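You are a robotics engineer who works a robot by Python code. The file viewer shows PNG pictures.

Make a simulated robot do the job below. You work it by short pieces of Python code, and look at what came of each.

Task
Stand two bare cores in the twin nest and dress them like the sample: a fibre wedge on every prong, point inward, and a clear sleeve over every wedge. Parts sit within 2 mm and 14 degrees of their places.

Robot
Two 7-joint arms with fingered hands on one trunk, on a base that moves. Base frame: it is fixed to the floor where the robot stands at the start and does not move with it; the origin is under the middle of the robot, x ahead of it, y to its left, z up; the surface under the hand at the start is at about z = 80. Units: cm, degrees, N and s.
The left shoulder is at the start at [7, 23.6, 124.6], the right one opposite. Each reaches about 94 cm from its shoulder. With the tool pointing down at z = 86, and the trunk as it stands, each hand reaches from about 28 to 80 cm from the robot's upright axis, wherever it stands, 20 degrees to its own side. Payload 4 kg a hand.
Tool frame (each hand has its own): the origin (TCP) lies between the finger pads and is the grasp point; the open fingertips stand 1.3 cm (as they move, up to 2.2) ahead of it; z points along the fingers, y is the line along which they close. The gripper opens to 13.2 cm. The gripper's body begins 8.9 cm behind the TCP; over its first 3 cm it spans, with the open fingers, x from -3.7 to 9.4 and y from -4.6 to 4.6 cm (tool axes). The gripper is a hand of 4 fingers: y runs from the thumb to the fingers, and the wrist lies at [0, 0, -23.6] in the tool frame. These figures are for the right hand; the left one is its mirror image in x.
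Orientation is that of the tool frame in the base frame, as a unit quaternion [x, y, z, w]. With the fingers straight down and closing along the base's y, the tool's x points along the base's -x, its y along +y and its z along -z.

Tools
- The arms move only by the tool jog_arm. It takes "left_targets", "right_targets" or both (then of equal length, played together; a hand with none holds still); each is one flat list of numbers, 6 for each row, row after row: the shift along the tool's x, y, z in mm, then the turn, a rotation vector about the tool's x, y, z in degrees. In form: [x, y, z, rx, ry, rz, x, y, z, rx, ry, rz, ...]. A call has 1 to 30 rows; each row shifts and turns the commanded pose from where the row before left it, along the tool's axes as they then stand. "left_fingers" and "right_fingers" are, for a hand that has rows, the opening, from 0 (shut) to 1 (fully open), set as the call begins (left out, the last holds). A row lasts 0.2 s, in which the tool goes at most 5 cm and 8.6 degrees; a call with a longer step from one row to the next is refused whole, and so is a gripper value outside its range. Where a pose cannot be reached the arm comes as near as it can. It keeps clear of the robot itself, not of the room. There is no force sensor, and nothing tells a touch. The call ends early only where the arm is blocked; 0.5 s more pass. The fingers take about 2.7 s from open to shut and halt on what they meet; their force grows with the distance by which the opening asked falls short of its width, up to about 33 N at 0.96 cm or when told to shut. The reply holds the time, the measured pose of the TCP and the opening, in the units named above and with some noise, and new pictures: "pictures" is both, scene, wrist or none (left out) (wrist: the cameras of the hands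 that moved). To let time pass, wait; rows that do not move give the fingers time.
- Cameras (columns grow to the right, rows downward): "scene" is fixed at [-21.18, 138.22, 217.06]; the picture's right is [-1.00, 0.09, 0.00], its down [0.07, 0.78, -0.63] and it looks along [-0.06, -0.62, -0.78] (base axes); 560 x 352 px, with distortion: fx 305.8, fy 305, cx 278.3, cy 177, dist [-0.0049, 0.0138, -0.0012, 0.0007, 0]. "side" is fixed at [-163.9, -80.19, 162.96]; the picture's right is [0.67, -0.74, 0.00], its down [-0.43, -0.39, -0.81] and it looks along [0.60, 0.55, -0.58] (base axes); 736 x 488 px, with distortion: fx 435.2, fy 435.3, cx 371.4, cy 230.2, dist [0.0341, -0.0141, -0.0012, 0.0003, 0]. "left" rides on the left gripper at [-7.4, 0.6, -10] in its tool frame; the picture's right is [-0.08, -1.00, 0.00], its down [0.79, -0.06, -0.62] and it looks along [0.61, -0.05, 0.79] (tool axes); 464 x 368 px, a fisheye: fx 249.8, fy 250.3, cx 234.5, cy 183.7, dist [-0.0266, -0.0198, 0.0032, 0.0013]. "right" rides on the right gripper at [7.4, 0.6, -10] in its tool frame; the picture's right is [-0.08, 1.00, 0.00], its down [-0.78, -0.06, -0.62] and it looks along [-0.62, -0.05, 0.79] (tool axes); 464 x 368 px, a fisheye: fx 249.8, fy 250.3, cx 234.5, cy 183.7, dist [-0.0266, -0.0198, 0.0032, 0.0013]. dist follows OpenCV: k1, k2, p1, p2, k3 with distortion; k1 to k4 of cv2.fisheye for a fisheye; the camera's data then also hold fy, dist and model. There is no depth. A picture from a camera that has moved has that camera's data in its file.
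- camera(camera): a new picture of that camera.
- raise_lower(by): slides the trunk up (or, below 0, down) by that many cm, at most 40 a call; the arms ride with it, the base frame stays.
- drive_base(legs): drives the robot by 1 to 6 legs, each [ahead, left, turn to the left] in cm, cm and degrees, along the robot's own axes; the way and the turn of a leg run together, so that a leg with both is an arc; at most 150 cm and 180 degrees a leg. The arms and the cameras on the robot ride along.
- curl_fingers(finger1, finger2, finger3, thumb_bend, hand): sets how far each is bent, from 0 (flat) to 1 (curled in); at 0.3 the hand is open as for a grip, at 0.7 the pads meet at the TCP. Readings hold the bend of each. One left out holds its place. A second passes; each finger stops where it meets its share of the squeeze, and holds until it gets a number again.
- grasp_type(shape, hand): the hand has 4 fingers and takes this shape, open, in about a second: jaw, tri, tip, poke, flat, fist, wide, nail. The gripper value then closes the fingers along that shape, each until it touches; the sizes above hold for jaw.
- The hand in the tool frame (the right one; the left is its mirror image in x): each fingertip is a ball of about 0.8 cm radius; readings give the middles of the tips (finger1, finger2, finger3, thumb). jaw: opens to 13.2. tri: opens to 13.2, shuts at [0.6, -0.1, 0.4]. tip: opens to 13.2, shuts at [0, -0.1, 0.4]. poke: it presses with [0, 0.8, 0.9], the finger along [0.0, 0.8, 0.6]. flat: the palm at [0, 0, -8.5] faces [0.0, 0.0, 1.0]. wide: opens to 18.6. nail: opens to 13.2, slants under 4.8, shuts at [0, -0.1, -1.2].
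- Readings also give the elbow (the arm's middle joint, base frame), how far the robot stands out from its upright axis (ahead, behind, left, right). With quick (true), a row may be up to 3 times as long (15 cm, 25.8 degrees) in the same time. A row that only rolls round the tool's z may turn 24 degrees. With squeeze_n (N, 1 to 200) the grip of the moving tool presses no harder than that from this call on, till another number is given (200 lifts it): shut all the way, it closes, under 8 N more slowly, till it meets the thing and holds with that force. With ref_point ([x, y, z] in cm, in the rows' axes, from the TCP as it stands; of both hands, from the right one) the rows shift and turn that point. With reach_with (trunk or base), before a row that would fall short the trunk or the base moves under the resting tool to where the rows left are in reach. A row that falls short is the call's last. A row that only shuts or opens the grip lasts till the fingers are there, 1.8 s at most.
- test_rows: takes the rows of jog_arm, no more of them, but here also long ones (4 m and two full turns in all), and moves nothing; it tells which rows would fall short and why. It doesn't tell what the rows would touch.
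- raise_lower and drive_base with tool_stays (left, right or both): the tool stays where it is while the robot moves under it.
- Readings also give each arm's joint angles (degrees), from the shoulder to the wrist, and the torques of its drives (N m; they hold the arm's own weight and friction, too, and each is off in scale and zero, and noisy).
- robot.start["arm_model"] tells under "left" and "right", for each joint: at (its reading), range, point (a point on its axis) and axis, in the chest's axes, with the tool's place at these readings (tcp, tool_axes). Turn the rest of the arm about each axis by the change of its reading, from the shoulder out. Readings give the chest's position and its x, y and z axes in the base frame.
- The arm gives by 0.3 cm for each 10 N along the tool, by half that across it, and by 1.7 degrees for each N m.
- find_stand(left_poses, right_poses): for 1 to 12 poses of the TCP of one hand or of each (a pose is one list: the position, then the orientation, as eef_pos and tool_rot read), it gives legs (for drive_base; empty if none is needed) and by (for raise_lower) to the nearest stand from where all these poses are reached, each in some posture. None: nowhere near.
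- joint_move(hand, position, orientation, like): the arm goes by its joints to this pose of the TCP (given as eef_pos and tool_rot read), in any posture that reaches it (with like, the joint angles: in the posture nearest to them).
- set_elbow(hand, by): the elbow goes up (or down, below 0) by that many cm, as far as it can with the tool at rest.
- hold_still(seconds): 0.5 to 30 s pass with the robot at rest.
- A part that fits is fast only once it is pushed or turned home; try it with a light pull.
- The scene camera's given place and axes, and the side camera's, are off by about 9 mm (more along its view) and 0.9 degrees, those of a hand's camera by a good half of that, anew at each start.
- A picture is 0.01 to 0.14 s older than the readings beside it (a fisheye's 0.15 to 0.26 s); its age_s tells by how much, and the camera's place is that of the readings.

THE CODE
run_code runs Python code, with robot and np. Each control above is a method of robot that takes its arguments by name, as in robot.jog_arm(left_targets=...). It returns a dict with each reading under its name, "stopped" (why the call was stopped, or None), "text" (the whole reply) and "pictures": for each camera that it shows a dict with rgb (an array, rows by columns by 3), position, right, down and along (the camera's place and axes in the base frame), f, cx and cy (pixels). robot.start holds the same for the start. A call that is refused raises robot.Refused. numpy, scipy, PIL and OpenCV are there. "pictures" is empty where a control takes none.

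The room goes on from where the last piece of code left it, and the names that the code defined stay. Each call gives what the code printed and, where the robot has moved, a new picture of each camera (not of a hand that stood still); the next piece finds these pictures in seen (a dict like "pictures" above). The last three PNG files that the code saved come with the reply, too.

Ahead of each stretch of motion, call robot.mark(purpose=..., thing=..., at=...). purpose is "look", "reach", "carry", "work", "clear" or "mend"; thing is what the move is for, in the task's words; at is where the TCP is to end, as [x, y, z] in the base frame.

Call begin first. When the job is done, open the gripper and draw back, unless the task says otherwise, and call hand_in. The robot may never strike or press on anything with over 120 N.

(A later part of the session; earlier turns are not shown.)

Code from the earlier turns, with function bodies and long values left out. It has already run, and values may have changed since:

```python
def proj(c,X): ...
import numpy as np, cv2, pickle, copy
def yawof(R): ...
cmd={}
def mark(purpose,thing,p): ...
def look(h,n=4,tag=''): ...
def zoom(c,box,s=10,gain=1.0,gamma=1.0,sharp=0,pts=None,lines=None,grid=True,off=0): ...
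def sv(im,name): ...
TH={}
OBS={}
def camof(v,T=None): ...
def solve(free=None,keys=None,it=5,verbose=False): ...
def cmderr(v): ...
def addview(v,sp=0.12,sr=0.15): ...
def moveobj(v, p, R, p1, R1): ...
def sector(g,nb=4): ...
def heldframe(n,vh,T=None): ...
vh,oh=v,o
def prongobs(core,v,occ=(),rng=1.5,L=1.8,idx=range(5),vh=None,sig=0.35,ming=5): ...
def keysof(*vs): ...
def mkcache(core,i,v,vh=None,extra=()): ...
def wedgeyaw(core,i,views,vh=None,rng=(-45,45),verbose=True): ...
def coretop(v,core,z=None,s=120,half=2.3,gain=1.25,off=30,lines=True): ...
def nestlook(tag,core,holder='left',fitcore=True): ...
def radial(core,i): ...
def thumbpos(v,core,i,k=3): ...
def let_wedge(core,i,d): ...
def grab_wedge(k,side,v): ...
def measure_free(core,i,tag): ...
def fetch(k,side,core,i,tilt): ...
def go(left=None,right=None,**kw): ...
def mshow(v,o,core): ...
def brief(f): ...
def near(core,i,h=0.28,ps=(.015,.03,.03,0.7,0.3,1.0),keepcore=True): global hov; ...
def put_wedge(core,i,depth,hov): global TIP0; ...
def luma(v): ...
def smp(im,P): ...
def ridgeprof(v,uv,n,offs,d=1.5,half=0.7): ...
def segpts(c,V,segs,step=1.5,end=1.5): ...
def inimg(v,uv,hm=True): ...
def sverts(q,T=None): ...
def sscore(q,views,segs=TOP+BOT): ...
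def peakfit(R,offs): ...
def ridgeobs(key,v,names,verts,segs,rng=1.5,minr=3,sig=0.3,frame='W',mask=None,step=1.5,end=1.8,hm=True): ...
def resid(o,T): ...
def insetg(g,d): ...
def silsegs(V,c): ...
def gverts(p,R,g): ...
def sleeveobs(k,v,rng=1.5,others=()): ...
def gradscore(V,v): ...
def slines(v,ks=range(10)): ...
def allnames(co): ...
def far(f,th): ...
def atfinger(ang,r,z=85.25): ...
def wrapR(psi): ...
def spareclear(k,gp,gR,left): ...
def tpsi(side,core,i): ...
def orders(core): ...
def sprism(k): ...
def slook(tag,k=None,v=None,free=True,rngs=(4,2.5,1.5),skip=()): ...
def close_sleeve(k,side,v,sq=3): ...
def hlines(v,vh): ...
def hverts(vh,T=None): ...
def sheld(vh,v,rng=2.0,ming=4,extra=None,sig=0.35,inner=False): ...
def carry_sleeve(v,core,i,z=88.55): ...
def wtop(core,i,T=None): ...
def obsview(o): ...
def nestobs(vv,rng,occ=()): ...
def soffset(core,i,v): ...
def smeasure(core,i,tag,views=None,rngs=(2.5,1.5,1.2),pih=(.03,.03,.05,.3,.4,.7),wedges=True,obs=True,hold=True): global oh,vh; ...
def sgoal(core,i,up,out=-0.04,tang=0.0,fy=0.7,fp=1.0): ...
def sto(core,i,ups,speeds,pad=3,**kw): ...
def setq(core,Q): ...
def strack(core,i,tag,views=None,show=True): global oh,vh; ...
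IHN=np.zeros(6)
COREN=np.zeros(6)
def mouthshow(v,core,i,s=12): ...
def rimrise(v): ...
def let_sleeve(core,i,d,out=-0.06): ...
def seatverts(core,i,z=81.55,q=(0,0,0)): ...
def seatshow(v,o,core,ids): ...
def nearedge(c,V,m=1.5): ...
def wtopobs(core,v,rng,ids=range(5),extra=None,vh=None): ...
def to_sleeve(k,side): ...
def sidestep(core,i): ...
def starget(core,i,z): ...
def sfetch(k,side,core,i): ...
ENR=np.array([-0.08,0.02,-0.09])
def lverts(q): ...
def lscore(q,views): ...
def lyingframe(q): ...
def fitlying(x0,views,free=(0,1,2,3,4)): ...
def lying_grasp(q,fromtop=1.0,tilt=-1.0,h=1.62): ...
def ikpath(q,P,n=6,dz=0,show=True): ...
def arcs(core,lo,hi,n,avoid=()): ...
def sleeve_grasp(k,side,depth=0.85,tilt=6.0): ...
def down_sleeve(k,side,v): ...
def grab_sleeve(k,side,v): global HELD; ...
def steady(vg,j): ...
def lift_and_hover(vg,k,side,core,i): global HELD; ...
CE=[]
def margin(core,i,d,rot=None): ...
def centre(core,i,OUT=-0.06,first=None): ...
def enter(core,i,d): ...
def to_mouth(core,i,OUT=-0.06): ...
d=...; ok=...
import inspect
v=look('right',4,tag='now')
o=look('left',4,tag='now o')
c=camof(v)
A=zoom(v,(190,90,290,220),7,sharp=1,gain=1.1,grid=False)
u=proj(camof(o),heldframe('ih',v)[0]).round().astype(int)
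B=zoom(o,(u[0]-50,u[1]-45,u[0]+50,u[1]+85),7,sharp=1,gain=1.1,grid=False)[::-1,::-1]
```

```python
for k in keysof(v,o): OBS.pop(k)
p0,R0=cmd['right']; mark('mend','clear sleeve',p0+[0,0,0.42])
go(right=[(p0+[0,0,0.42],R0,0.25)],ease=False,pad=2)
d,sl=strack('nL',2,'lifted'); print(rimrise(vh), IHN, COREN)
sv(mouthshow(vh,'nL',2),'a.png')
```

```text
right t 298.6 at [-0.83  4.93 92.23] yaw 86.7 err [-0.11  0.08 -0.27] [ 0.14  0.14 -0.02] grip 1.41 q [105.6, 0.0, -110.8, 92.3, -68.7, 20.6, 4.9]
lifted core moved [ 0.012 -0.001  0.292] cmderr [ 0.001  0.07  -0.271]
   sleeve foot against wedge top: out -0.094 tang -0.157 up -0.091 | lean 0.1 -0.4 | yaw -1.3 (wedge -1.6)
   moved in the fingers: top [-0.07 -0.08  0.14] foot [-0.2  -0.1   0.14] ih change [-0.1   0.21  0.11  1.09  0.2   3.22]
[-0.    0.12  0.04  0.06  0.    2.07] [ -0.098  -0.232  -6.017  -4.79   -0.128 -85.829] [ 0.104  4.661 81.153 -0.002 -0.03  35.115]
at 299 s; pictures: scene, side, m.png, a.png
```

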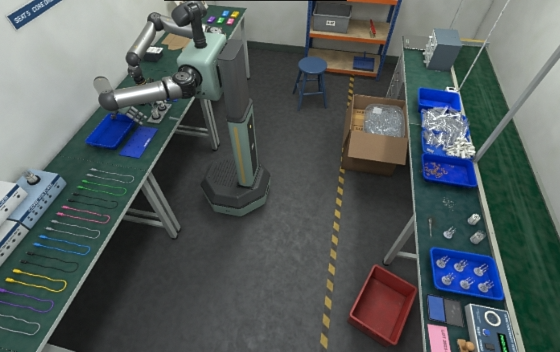

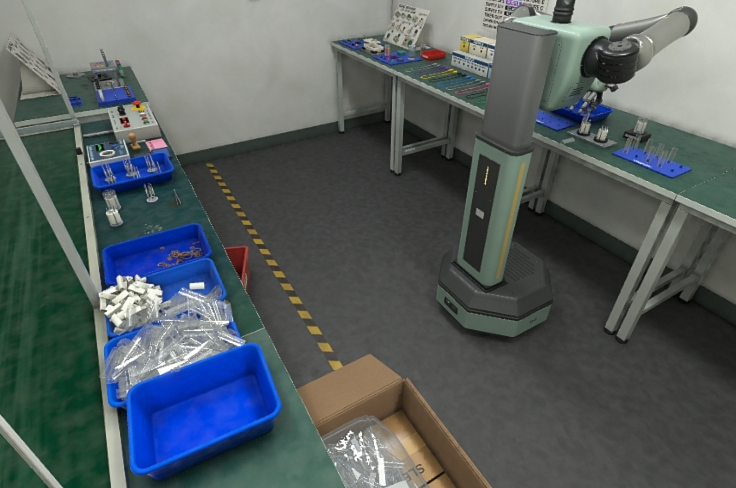

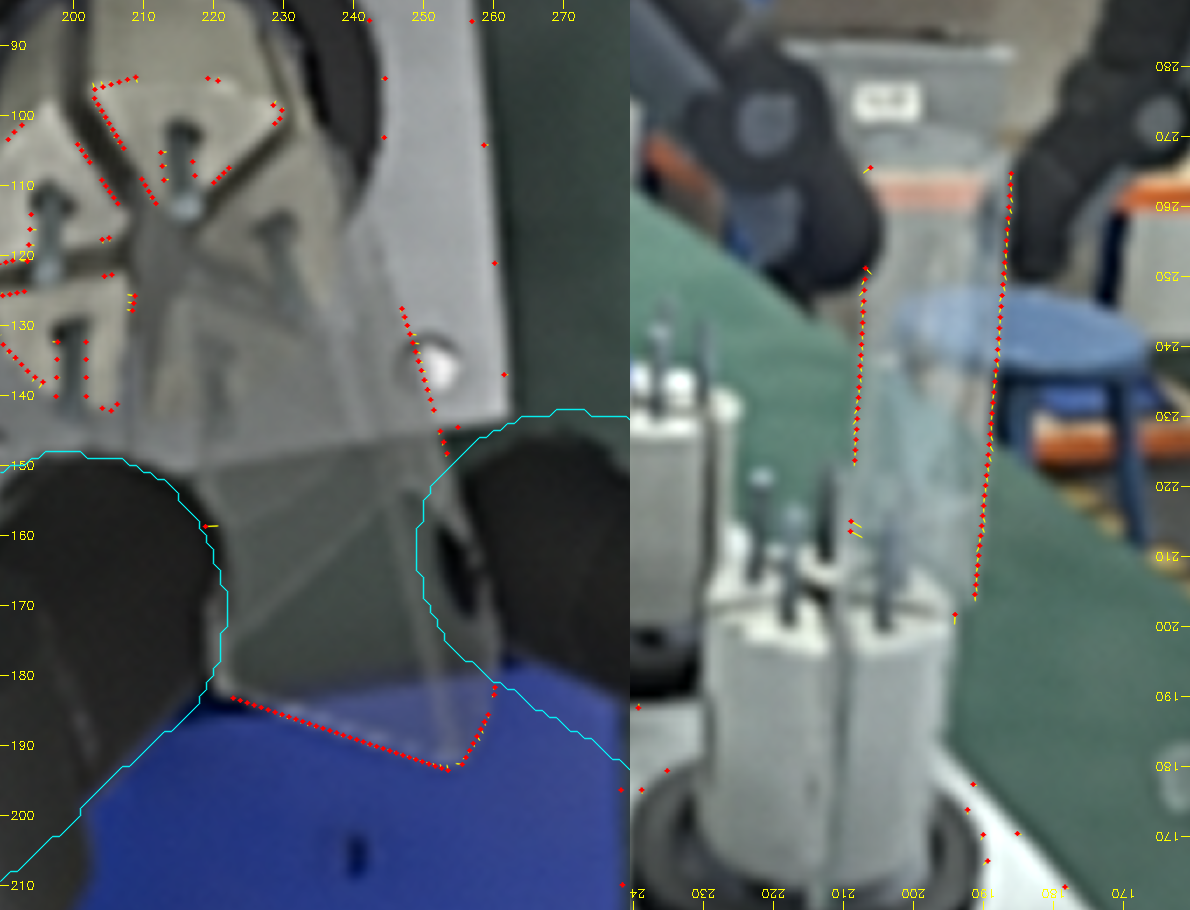

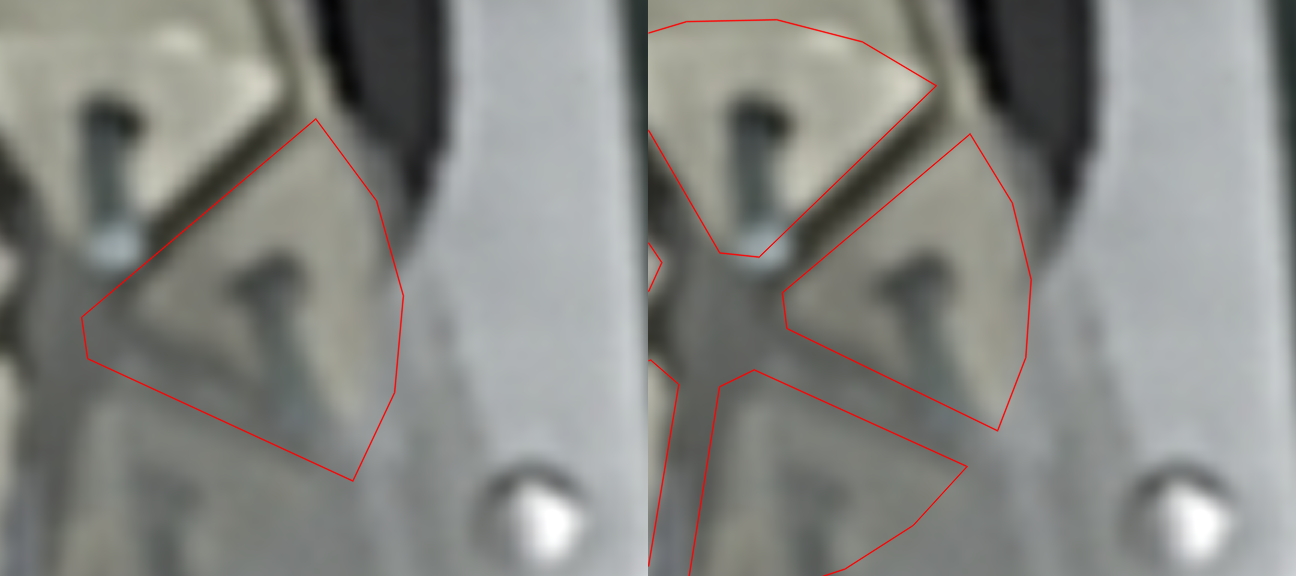

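```python
v=look('right',12,tag='avg'); o=look('left',12,tag='avg o')
keep_ih=TH['ih'].copy(); TH['ih'][:]=IHN
d,rot=smeasure('nL',2,'avg',views=(v,o),pih=(.1,.1,.1,1.2,1.0,2.0),wedges=False)
def enh(v,bx,s,lo=None,hi=None,lines=None):
    im=v['rgb'].astype(np.float32)[bx[1]:bx[3],bx[0]:bx[2]]
    lo=np.percentile(im,2) if lo is None else lo; hi=np.percentile(im,99) if hi is None else hi
    vv=dict(v); vv['rgb']=np.clip((v['rgb'].astype(np.float32)-lo)*255/(hi-lo),0,255)
    return zoom(vv,bx,s,sharp=1,gain=1.0,grid=False,lines=lines)
c=camof(v); V=hverts(v); L=[proj(c,np.vstack([V[:7],V[:1]]))]+[proj(c,V[[j,j+7]]) for j in range(7)]+[proj(c,np.vstack([V[7:],V[7:8]]))]
sv(np.hstack([enh(v,(198,95,268,200),9),enh(v,(198,95,268,200),9,lines=L)]),'a.png')
c=camof(o); u=proj(c,V[:7].mean(0)).round().astype(int); L=[proj(c,np.vstack([V[:7],V[:1]]))]+[proj(c,V[[j,j+7]]) for j in range(7)]
bx=(u[0]-22,u[1]-20,u[0]+28,u[1]+55)
sv(np.hstack([enh(o,bx,12,60,255)[::-1,::-1],enh(o,bx,12,60,255,lines=L)[::-1,::-1]]),'b.png')
```

```text
avg ih [ -0.143  -0.227  -5.934  -4.69   -0.381 -85.269] sd [0.03 0.01 0.03 0.11 0.3  0.42] core [ 0.079  4.666 35.009] zw 86.170 rms 0.32 0.31 0.40 cmderr [-0.023  0.075 -0.257]
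   wedges [[-0.03, 0.05, -0.17], [0.03, -0.01, 0.3], [-0.03, 0.02, -1.89], [-0.06, 0.03, 1.38], [-0.02, 0.01, 3.47]]
   sleeve foot against wedge top: out 0.070 tang -0.046 up 0.154 | lean 0.0 -1.5 | yaw 2.6 (wedge -1.9)
at 299 s; pictures: m.png, a.png, b.png
```

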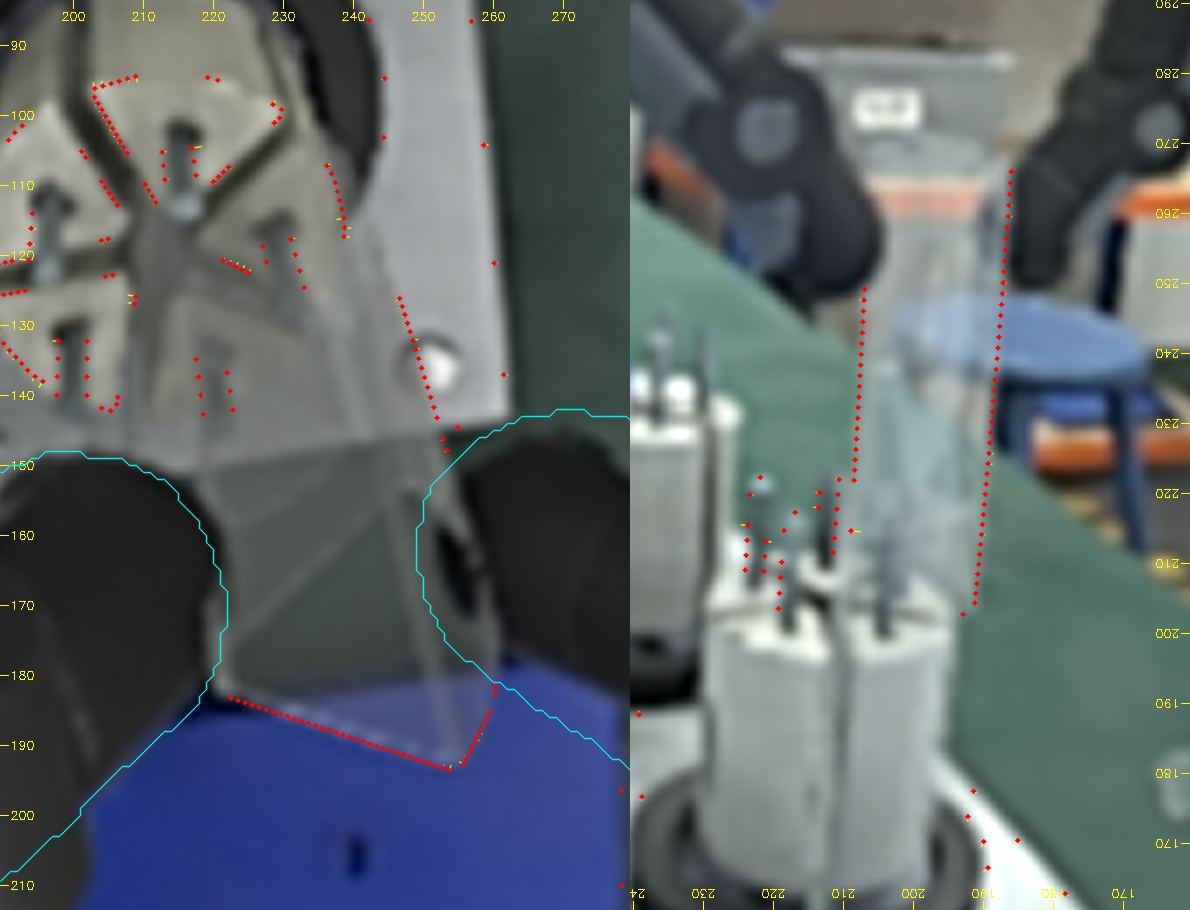

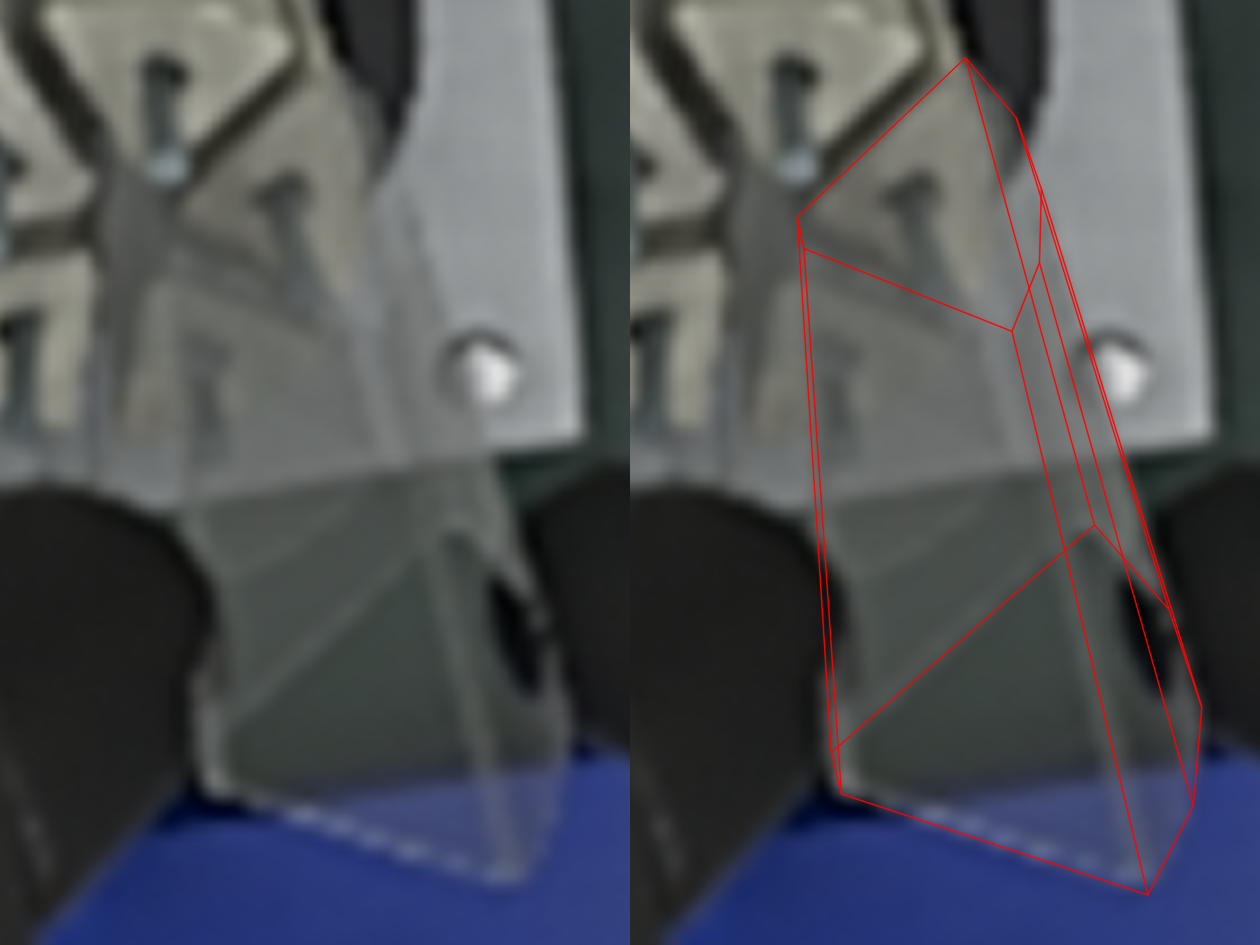

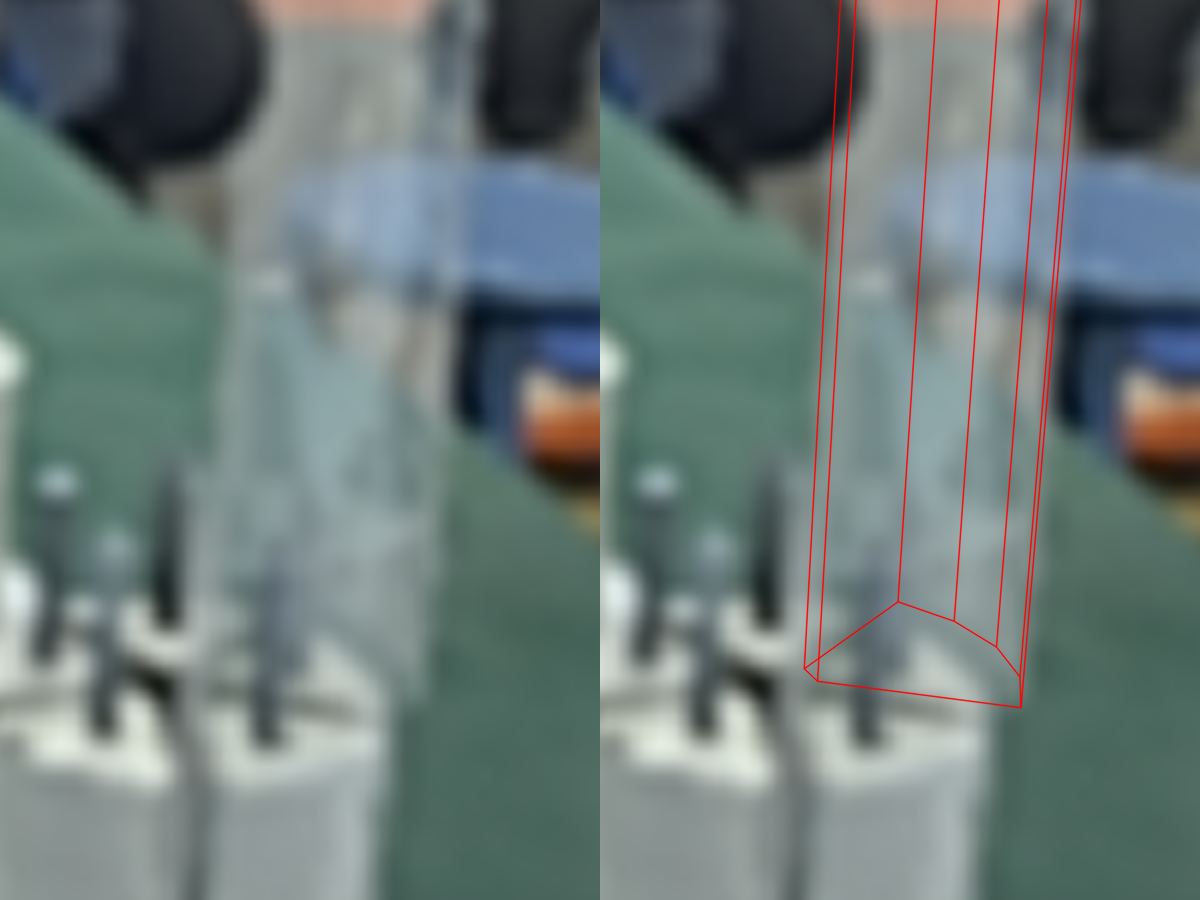

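```python
CE[:]=[cmderr(vh)[0]]
mark('carry','clear sleeve',cmd['right'][0]-[0,0,2.4])
sto('nL',2,[0.08],[0.12],out=-0.07,tang=0.0,pad=2)
v=look('right',8,tag='avg'); o=look('left',8,tag='avg o')
d,rot=smeasure('nL',2,'mouth',views=(v,o),pih=(.04,.04,.04,.5,.5,1.0),wedges=False); CE.append(cmderr(vh)[0]); print('margin',margin('nL',2,d))
```

```text
step [-0.004 -0.07  -0.065]
right t 299.5 at [-0.8   4.83 92.23] yaw 83.0 err [-0.07  0.06 -0.21] [0.16 0.01 0.1 ] grip 1.41 q [105.6, 0.8, -110.9, 94.3, -67.7, 18.3, 10.1]
mouth ih [ -0.115  -0.241  -5.964  -4.629  -0.505 -85.559] sd [0.02 0.01 0.03 0.11 0.26 0.4 ] core [ 0.052  4.655 35.11 ] zw 86.158 rms 0.27 0.24 0.31 cmderr [-0.103  0.013 -0.162]
   wedges [[-0.01, 0.05, -0.33], [0.03, -0.01, 0.3], [-0.01, -0.01, -1.77], [-0.04, 0.04, 1.12], [-0.03, 0.02, 3.93]]
   sleeve foot against wedge top: out -0.040 tang -0.026 up 0.154 | lean -0.3 0.1 | yaw -1.5 (wedge -1.8)
margin 0.09260632414676323
at 300 s; pictures: scene, right, side, m.png
```

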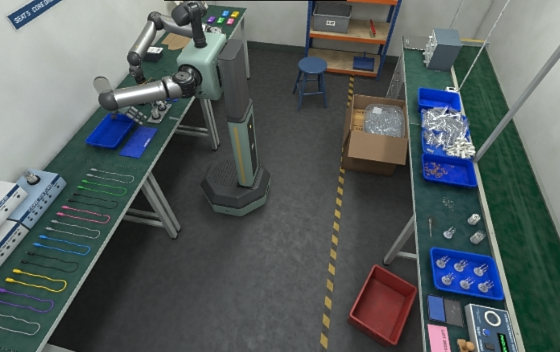

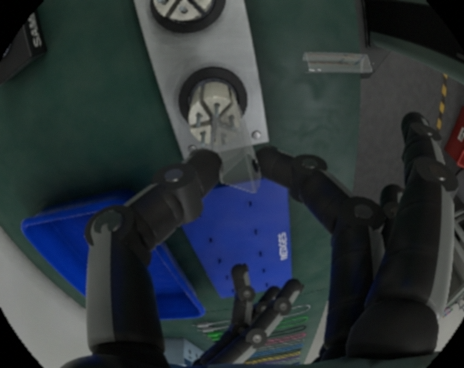

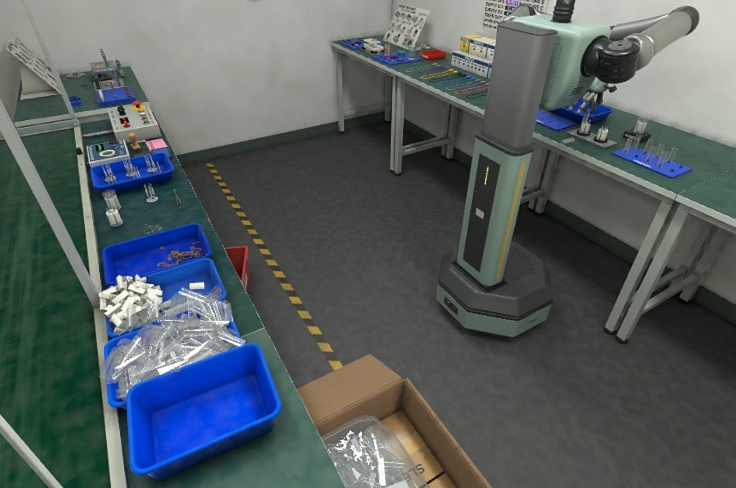

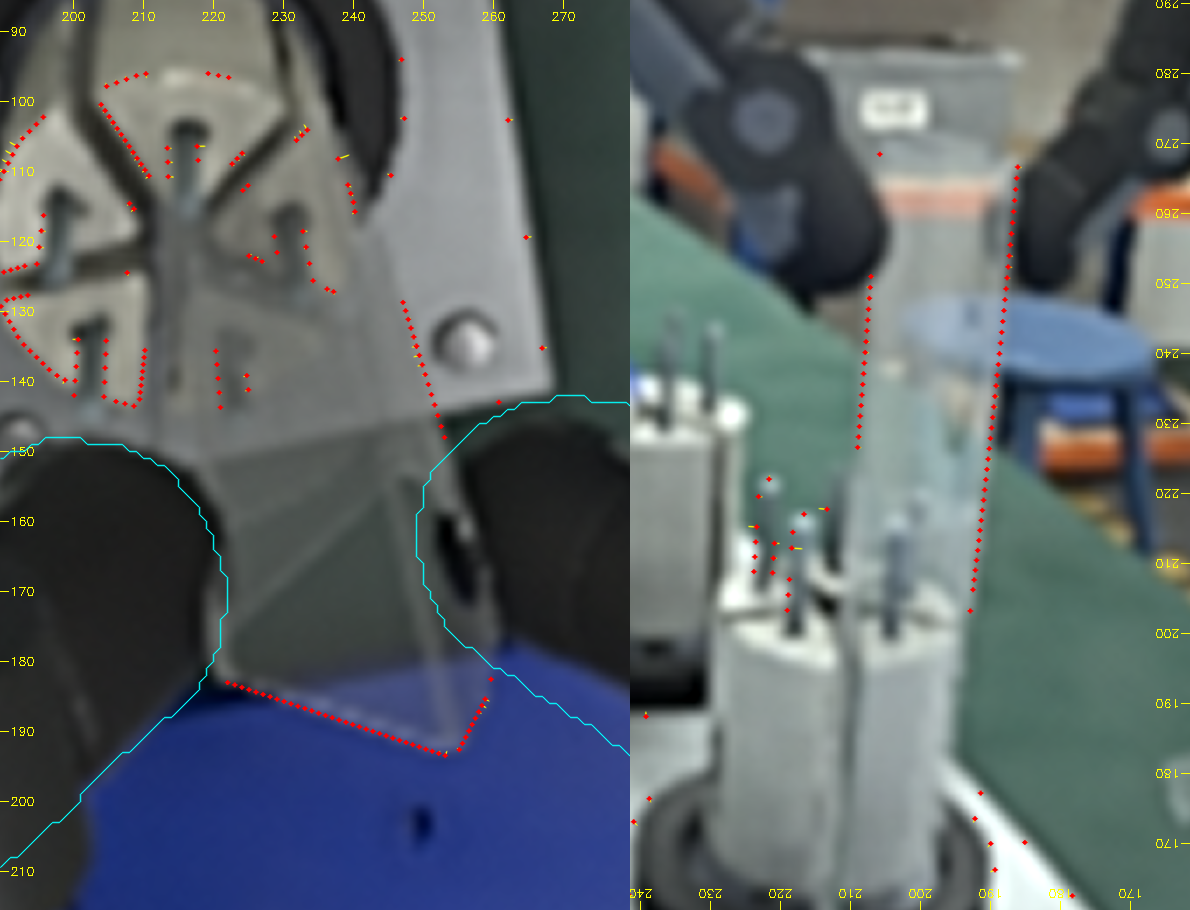

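```python
d,ok=enter('nL',2,d); print(ok)
```

```text
right t 300.8 at [-0.8   4.87 91.99] yaw 83.0 err [-0.08  0.1   0.07] [0.32 0.02 0.09] grip 1.43 q [105.2, 0.6, -111.1, 93.9, -67.5, 18.1, 9.9]
in core moved [ 0.029 -0.005 -0.179] cmderr [-0.025  0.077 -0.06 ]
   sleeve foot against wedge top: out -0.073 tang -0.101 up -0.257 | lean -0.4 0.0 | yaw -1.4 (wedge -1.8)
   moved in the fingers: top [-0.    0.05  0.05] foot [-0.01  0.    0.05] ih change [0.   0.02 0.04 0.01 0.44 0.19]
   rim [ 0.    0.01  0.1  -0.01  0.    0.25]
False
at 301 s; pictures: scene, right, side, b.png
```

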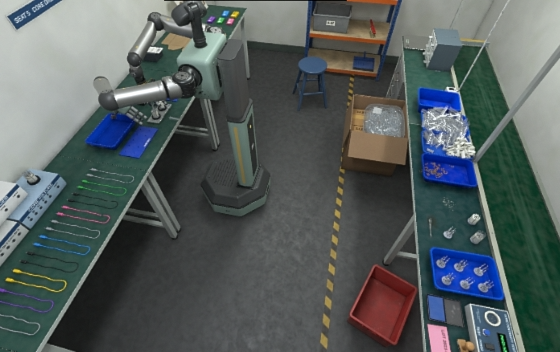

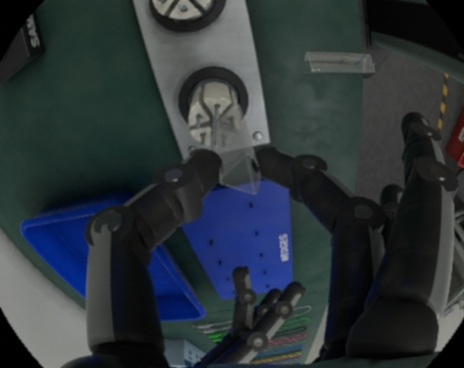

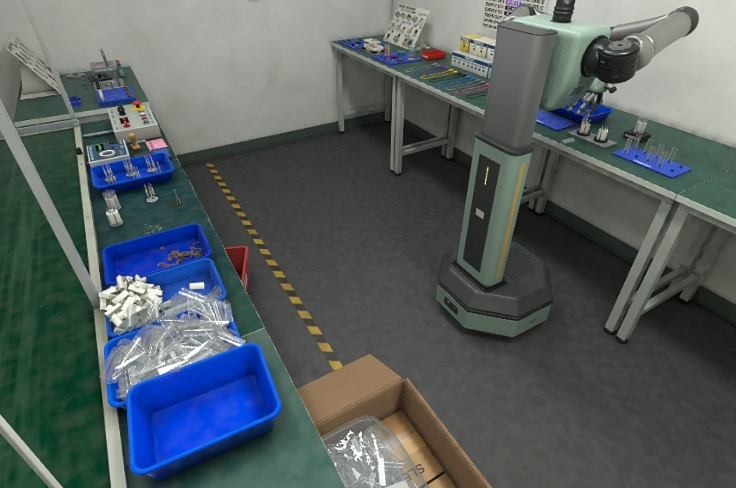

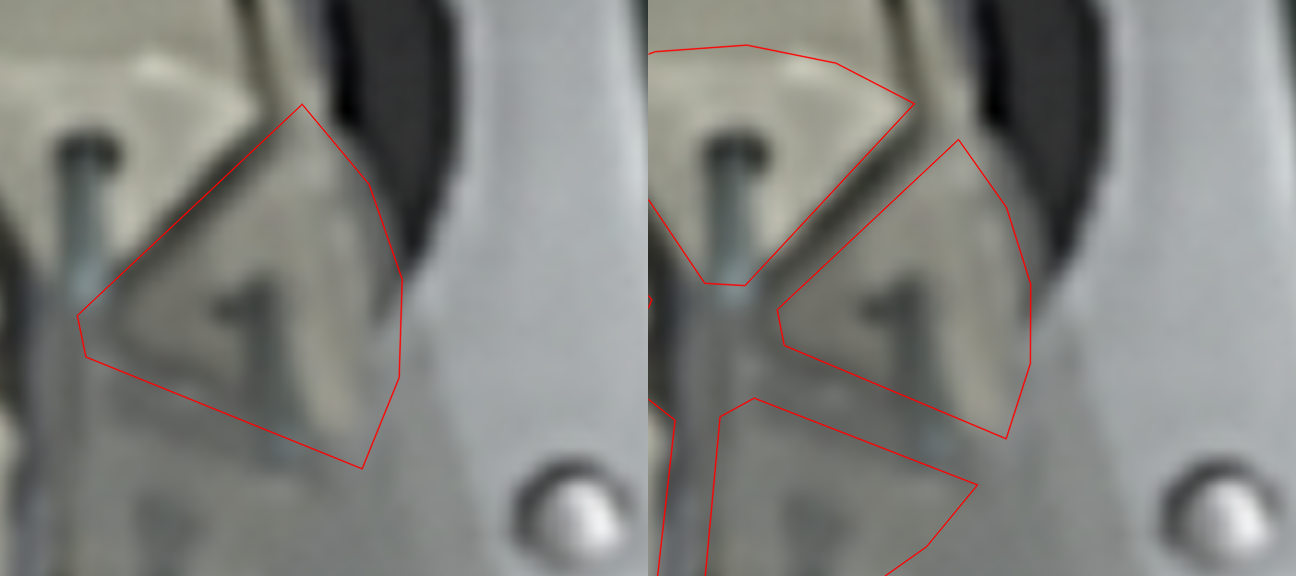

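```python
v0,o0=v,o
v1=look('right',12,tag='avg'); o1=look('left',12,tag='avg o'); addview(v1); obsview(o1)
print(rimrise(v1))
import cv2
def shift(a,b,bx):
    g=lambda x:cv2.GaussianBlur(x['rgb'].astype(np.float32).mean(2),(0,0),0.6)
    A,B=g(a),g(b); T_=A[bx[1]:bx[3],bx[0]:bx[2]]
    Wm=np.float32([[1,0,bx[0]],[0,1,bx[1]]])
    try: cc,Wm=cv2.findTransformECC(T_,B,Wm,cv2.MOTION_TRANSLATION,(3,60,1e-5),None,1)
    except cv2.error: return None
    return (Wm[:,2]-bx[:2]).round(2),round(cc,3)
print('rim in hand cam',shift(v0,v1,(226,183,262,198)),'thumb',shift(v0,v1,(195,150,218,175)),'finger',shift(v0,v1,(262,142,290,180)))
print('obs thumb',shift(o0,o1,(212,246,228,262)),'obs finger',shift(o0,o1,(170,245,186,262)),'obs core',shift(o0,o1,(196,165,230,196)))
A=np.hstack([enh(x,(205,140,275,200),9,20,140) for x in(v0,v1)]); sv(A,'a.png')
sv(np.hstack([enh(x,(170,180,230,280),10,40,255)[::-1,::-1] for x in(o0,o1)]),'b.png')
for k in keysof(v1,o1): OBS.pop(k)
```

```text
[0.   0.02 0.1  0.11 0.   0.26]
rim in hand cam (array([0.34, 1.56]), 0.98) thumb (array([-0.61, -0.17]), 0.995) finger (array([1.14, 0.85]), 0.989)
obs thumb (array([ 0.19, -3.1 ]), 0.946) obs finger (array([ 0.21, -2.5 ]), 0.893) obs core (array([0.35, 0.61]), 0.97)
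at 301 s; pictures: a.png, b.png
```

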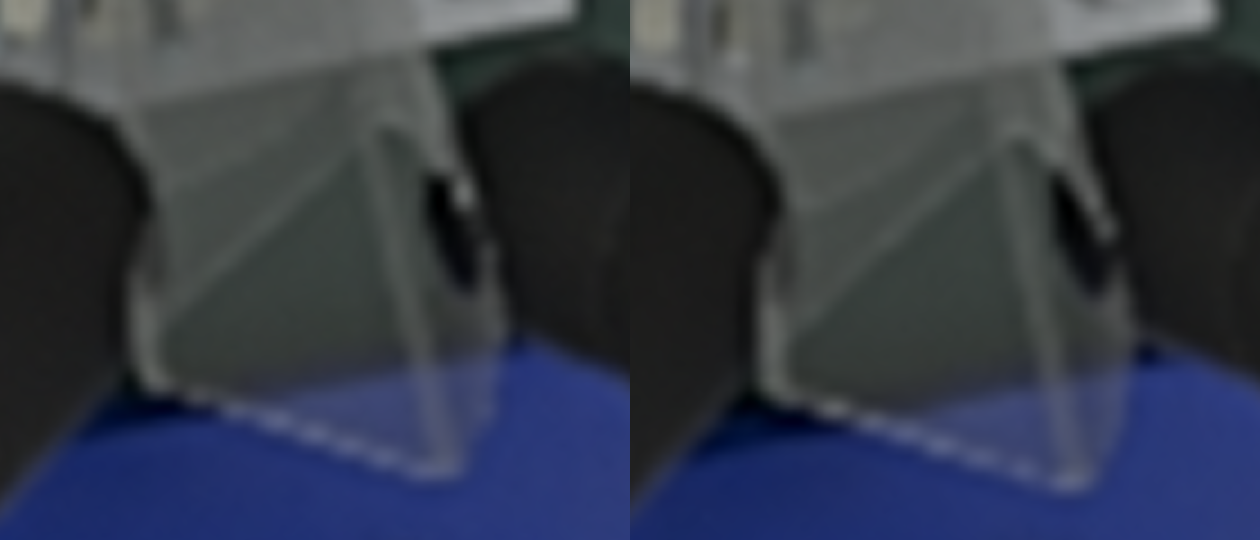

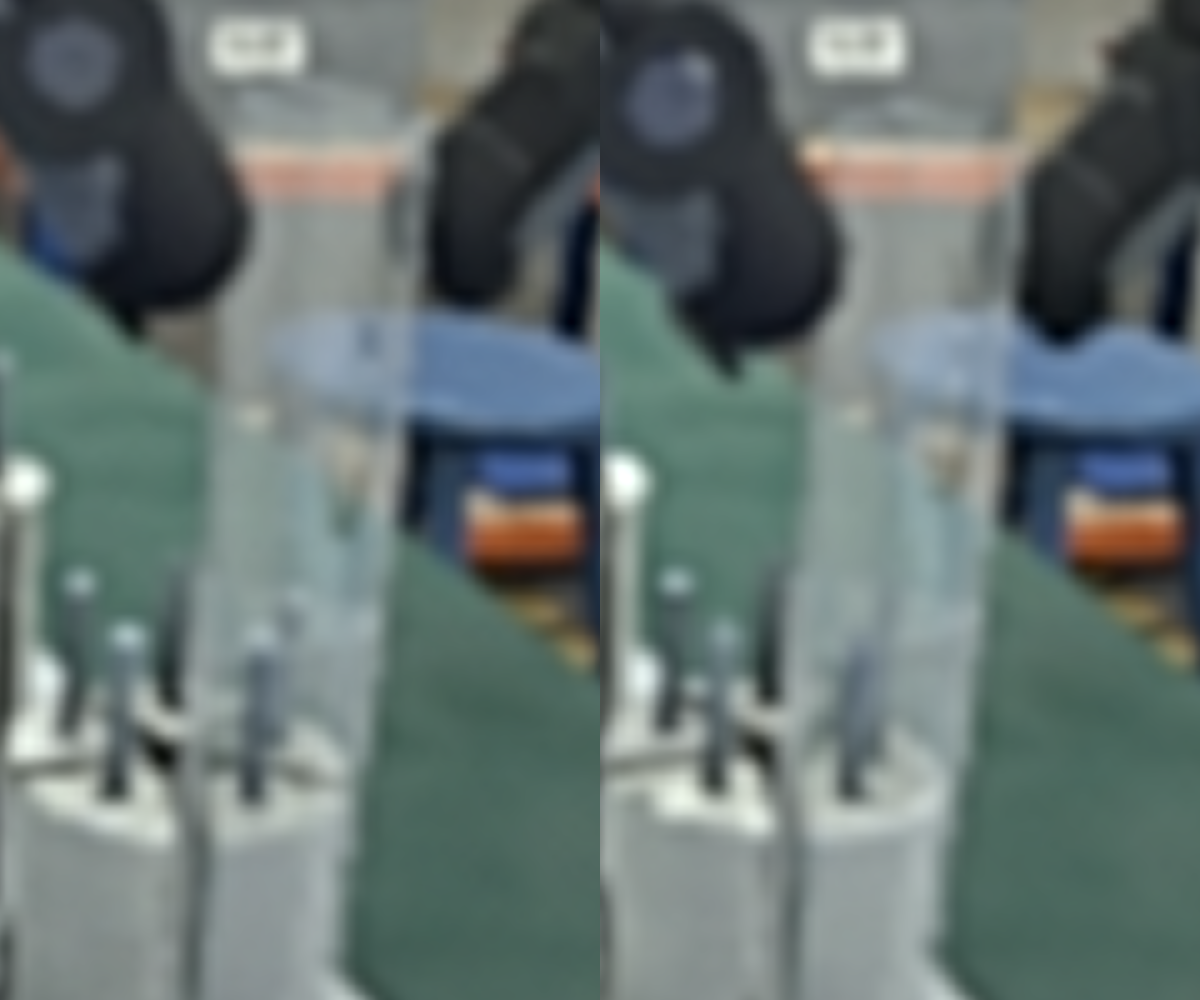

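```python
print(TH['wg'],TH['sg']); print(sector(TH['wg']).round(3)); Vs=gverts(np.zeros(3),np.eye(3),TH['sg']); print(Vs[:7].round(3))
```

```text
[0.735 0.393 0.919 0.66  4.006 0.11 ] [0.95  0.478 1.135 0.87  6.71  0.13 ]
[[ 0.735 -0.11 ]
 [ 0.735  0.11 ]
 [-0.393  0.919]
 [-0.592  0.478]
 [-0.66   0.   ]
 [-0.592 -0.478]
 [-0.393 -0.919]]
[[ 0.95  -0.13   0.   ]
 [ 0.95   0.13   0.   ]
 [-0.478  1.135  0.   ]
 [-0.769  0.6    0.   ]
 [-0.87   0.     0.   ]
 [-0.769 -0.6    0.   ]
 [-0.478 -1.135  0.   ]]
at 301 s; pictures: none, as the robot has not moved
```

```python
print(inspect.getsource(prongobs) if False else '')
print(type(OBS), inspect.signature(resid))
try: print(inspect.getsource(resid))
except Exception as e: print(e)
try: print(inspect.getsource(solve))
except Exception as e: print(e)
k0=TH['ih'].copy(); z0=TH['zw'].copy(); n0=TH['nL'].copy(); Q0={n:TH[n].copy() for n in TH if n.startswith('qnL')}
d1,rot1=smeasure('nL',2,'rest',views=(v1,o1),pih=(.04,.04,.12,.5,.5,1.0),wedges=False)
c=camof(v1); print('cam',c['position'] if 'position' in c else c.keys() if isinstance(c,dict) else c)
```

```text
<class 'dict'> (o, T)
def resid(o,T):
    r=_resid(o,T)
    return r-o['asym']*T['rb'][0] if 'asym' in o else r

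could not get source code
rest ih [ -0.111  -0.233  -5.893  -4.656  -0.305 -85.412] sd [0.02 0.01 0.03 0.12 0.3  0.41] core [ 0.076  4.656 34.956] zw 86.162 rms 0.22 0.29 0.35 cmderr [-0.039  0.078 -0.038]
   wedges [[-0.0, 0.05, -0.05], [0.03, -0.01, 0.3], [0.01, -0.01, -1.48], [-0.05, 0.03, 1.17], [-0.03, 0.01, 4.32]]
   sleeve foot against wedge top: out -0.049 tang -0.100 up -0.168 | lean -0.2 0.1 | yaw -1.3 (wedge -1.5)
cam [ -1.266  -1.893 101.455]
at 301 s; pictures: m.png
```

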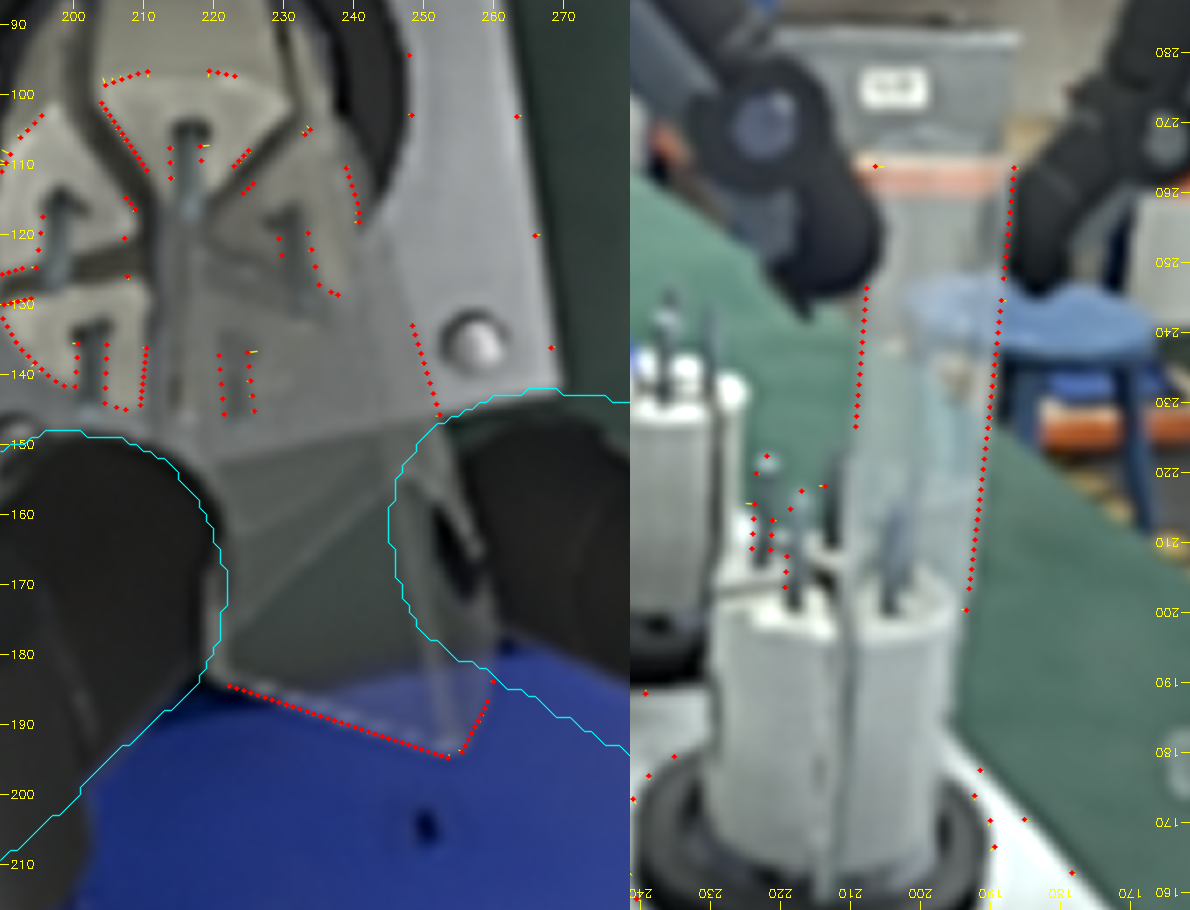

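```python
TH['ih'][:]=k0
def margin(core,i,d,rot=None):
    u,t=radial(core,i); return min(0.085-0.58*(d@u)-0.815*abs(d@t),0.08+0.945*(d@u)-0.326*abs(d@t))
u,t=radial('nL',2); p0,R0=cmd['right']; lat=0.05*u+0.07*t
mark('mend','clear sleeve',p0+lat+[0,0,0.36])
go(right=[(p0+0.5*lat+[0,0,0.75],R0,0.6),(p0+lat+[0,0,0.36],R0,0.2)],ease=False,pad=2)
v=look('right',10,tag='avg'); o=look('left',10,tag='avg o')
d,rot=smeasure('nL',2,'mouth',views=(v,o),pih=(.04,.04,.04,.5,.5,1.0),wedges=False); CE.append(cmderr(vh)[0]); print('margin',margin('nL',2,d))
```

```text
right t 302.1 at [-0.84  4.71 92.22] yaw 83.0 err [-0.06 -0.   -0.06] [0.32 0.02 0.09] grip 1.42 q [105.5, 1.1, -110.8, 94.6, -67.8, 18.2, 10.0]
mouth ih [ -0.093  -0.184  -5.961  -4.095  -0.516 -85.379] sd [0.02 0.01 0.03 0.12 0.27 0.41] core [ 0.071  4.664 34.732] zw 86.156 rms 0.34 0.32 0.42 cmderr [-0.082 -0.087 -0.114]
   wedges [[-0.01, 0.05, -0.44], [0.03, -0.01, 0.3], [0.0, -0.01, -1.64], [-0.04, 0.03, 1.82], [-0.03, 0.02, 4.15]]
   sleeve foot against wedge top: out 0.083 tang 0.126 up 0.058 | lean -0.5 -0.5 | yaw -1.0 (wedge -1.6)
margin -0.06540631387990442
at 302 s; pictures: scene, right, side, m.png
```

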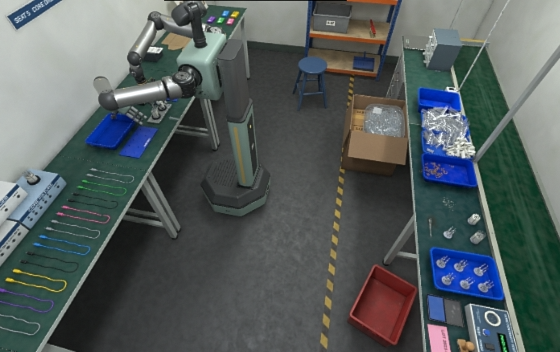

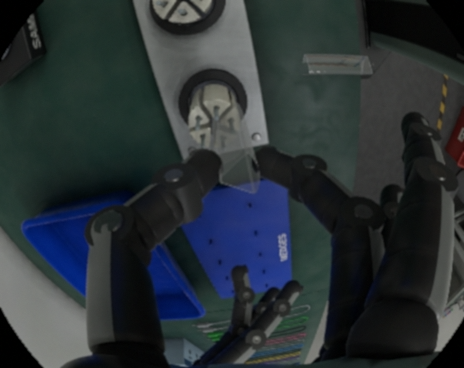

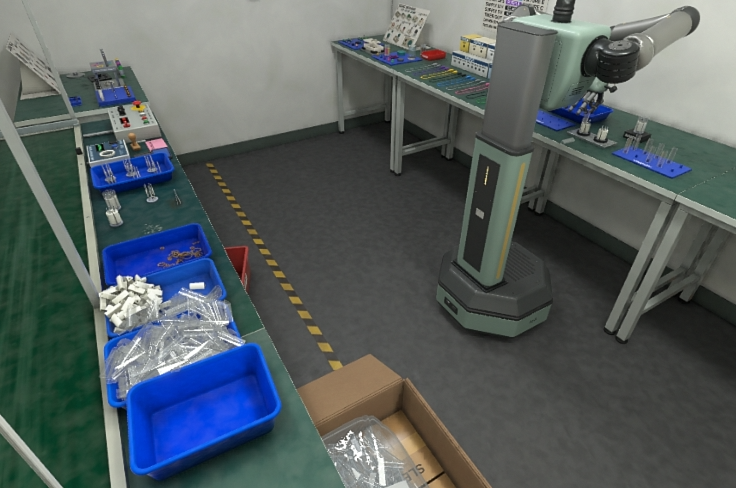

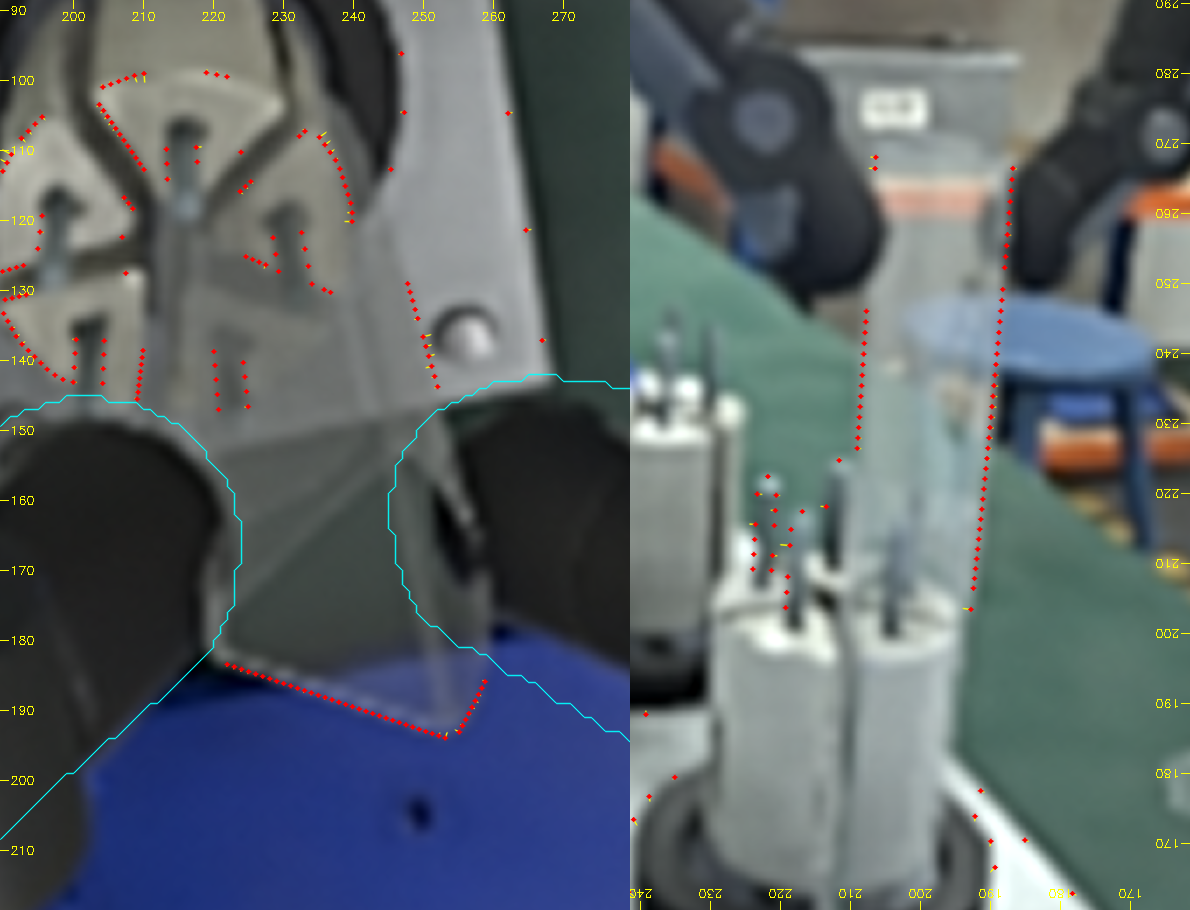

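```python
vA=v; oA=o
for i in range(4):
    r=robot.hold_still(seconds=0.5); vB=look('right',4,tag='hold'); oB=look('left',4,tag='hold o')
    print(i,'hand cam core',shift(vA,vB,(185,70,245,105)),'obs core',shift(oA,oB,(196,165,230,196)),'obs thumb',shift(oA,oB,(212,246,228,262)),np.round(r['right_joints'] if 'right_joints' in r else 0,2))
print([k for k in r.keys()]); print(r['text'][:1500])
```

```text
0 hand cam core (array([-0.08, -0.09]), 0.999) obs core (array([0.08, 0.14]), 0.995) obs thumb (array([-0.02,  0.11]), 1.0) 0
1 hand cam core (array([-0.15, -0.14]), 0.999) obs core (array([0.06, 0.2 ]), 0.988) obs thumb (array([-0.01,  0.24]), 0.998) 0
2 hand cam core (array([-0.12, -0.13]), 0.999) obs core (array([0.07, 0.16]), 0.988) obs thumb (array([-0.06,  0.09]), 1.0) 0
3 hand cam core (array([-0.12, -0.12]), 0.999) obs core (array([0.11, 0.17]), 0.987) obs thumb (array([-0.05,  0.08]), 1.0) 0
['stopped', 'text', 'clock', 'left_eef_pos', 'left_tool_rot', 'left_grip_width', 'left_shape', 'left_bend', 'left_fingertips', 'left_joint angles', 'left_joint torques', 'left_elbow', 'right_eef_pos', 'right_tool_rot', 'right_grip_width', 'right_shape', 'right_bend', 'right_fingertips', 'right_joint angles', 'right_joint torques', 'right_elbow', 'trunk travel left (down, up)', 'robot x, y, heading', 'stands out', 'chest position', 'chest axes', 'pictures']
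clock: 304.1
left_eef_pos: [54.16, -17.35, 90.18]
left_tool_rot: [-0.411, 0.892, -0.078, -0.174]
left_grip_width: 10.54
left_shape: tip
left_bend: [0.01, 0.38, 0.01, 0.39]
left_fingertips: [[-2.36, 10.23, -1.25], [0.01, 6.06, 0.51], [2.22, 10.21, -1.25], [-0.07, -6.19, 0.37]]
left_joint angles: [95.8, 41.7, -107.4, 93.4, -65.1, 22.4, -58.6]
left_joint torques: [21.51, -0.6, 9.41, 0.39, 0.27, 0.52, -0.04]
left_elbow: [45.56, 14.91, 126.73]
right_eef_pos: [43.61, -25.25, 92.23]
right_tool_rot: [-0.541, 0.84, 0.033, -0.023]
right_grip_width: 1.42
right_shape: tip
right_bend: [0.13, 0.66, 0.13, 0.66]
right_fingertips: [[2.27, 9.06, -0.31], [0.02, 1.5, 0.47], [-2.26, 9.06, -0.27], [-0.03, -1.61, 0.47]]
right_joint angles: [105.6, 1.1, -110.8, 94.6, -67.8, 18.2, 10.0]
right_joint torques: [28.04, 1.99, 7.91, -2.07, 0.01, 0.21, 0.06]
right_elbow: [30.76, -49.52, 132.88]
trunk travel left (down, up): [-72.5, 21.5]
robot x, y, heading: [-1.26, -16.98, -17.7]
stands out: [62.3, 28.8, 52.5, 30.1]
chest position: [-0.66, -16.71, 124.67]
chest axes: [[0.9521, -0.3057, -0.004], [0.3057, 0.9521, -0.0012], [0.0042, -0.0001, 1.0]]
at 304 s; pictures: scene, side
```

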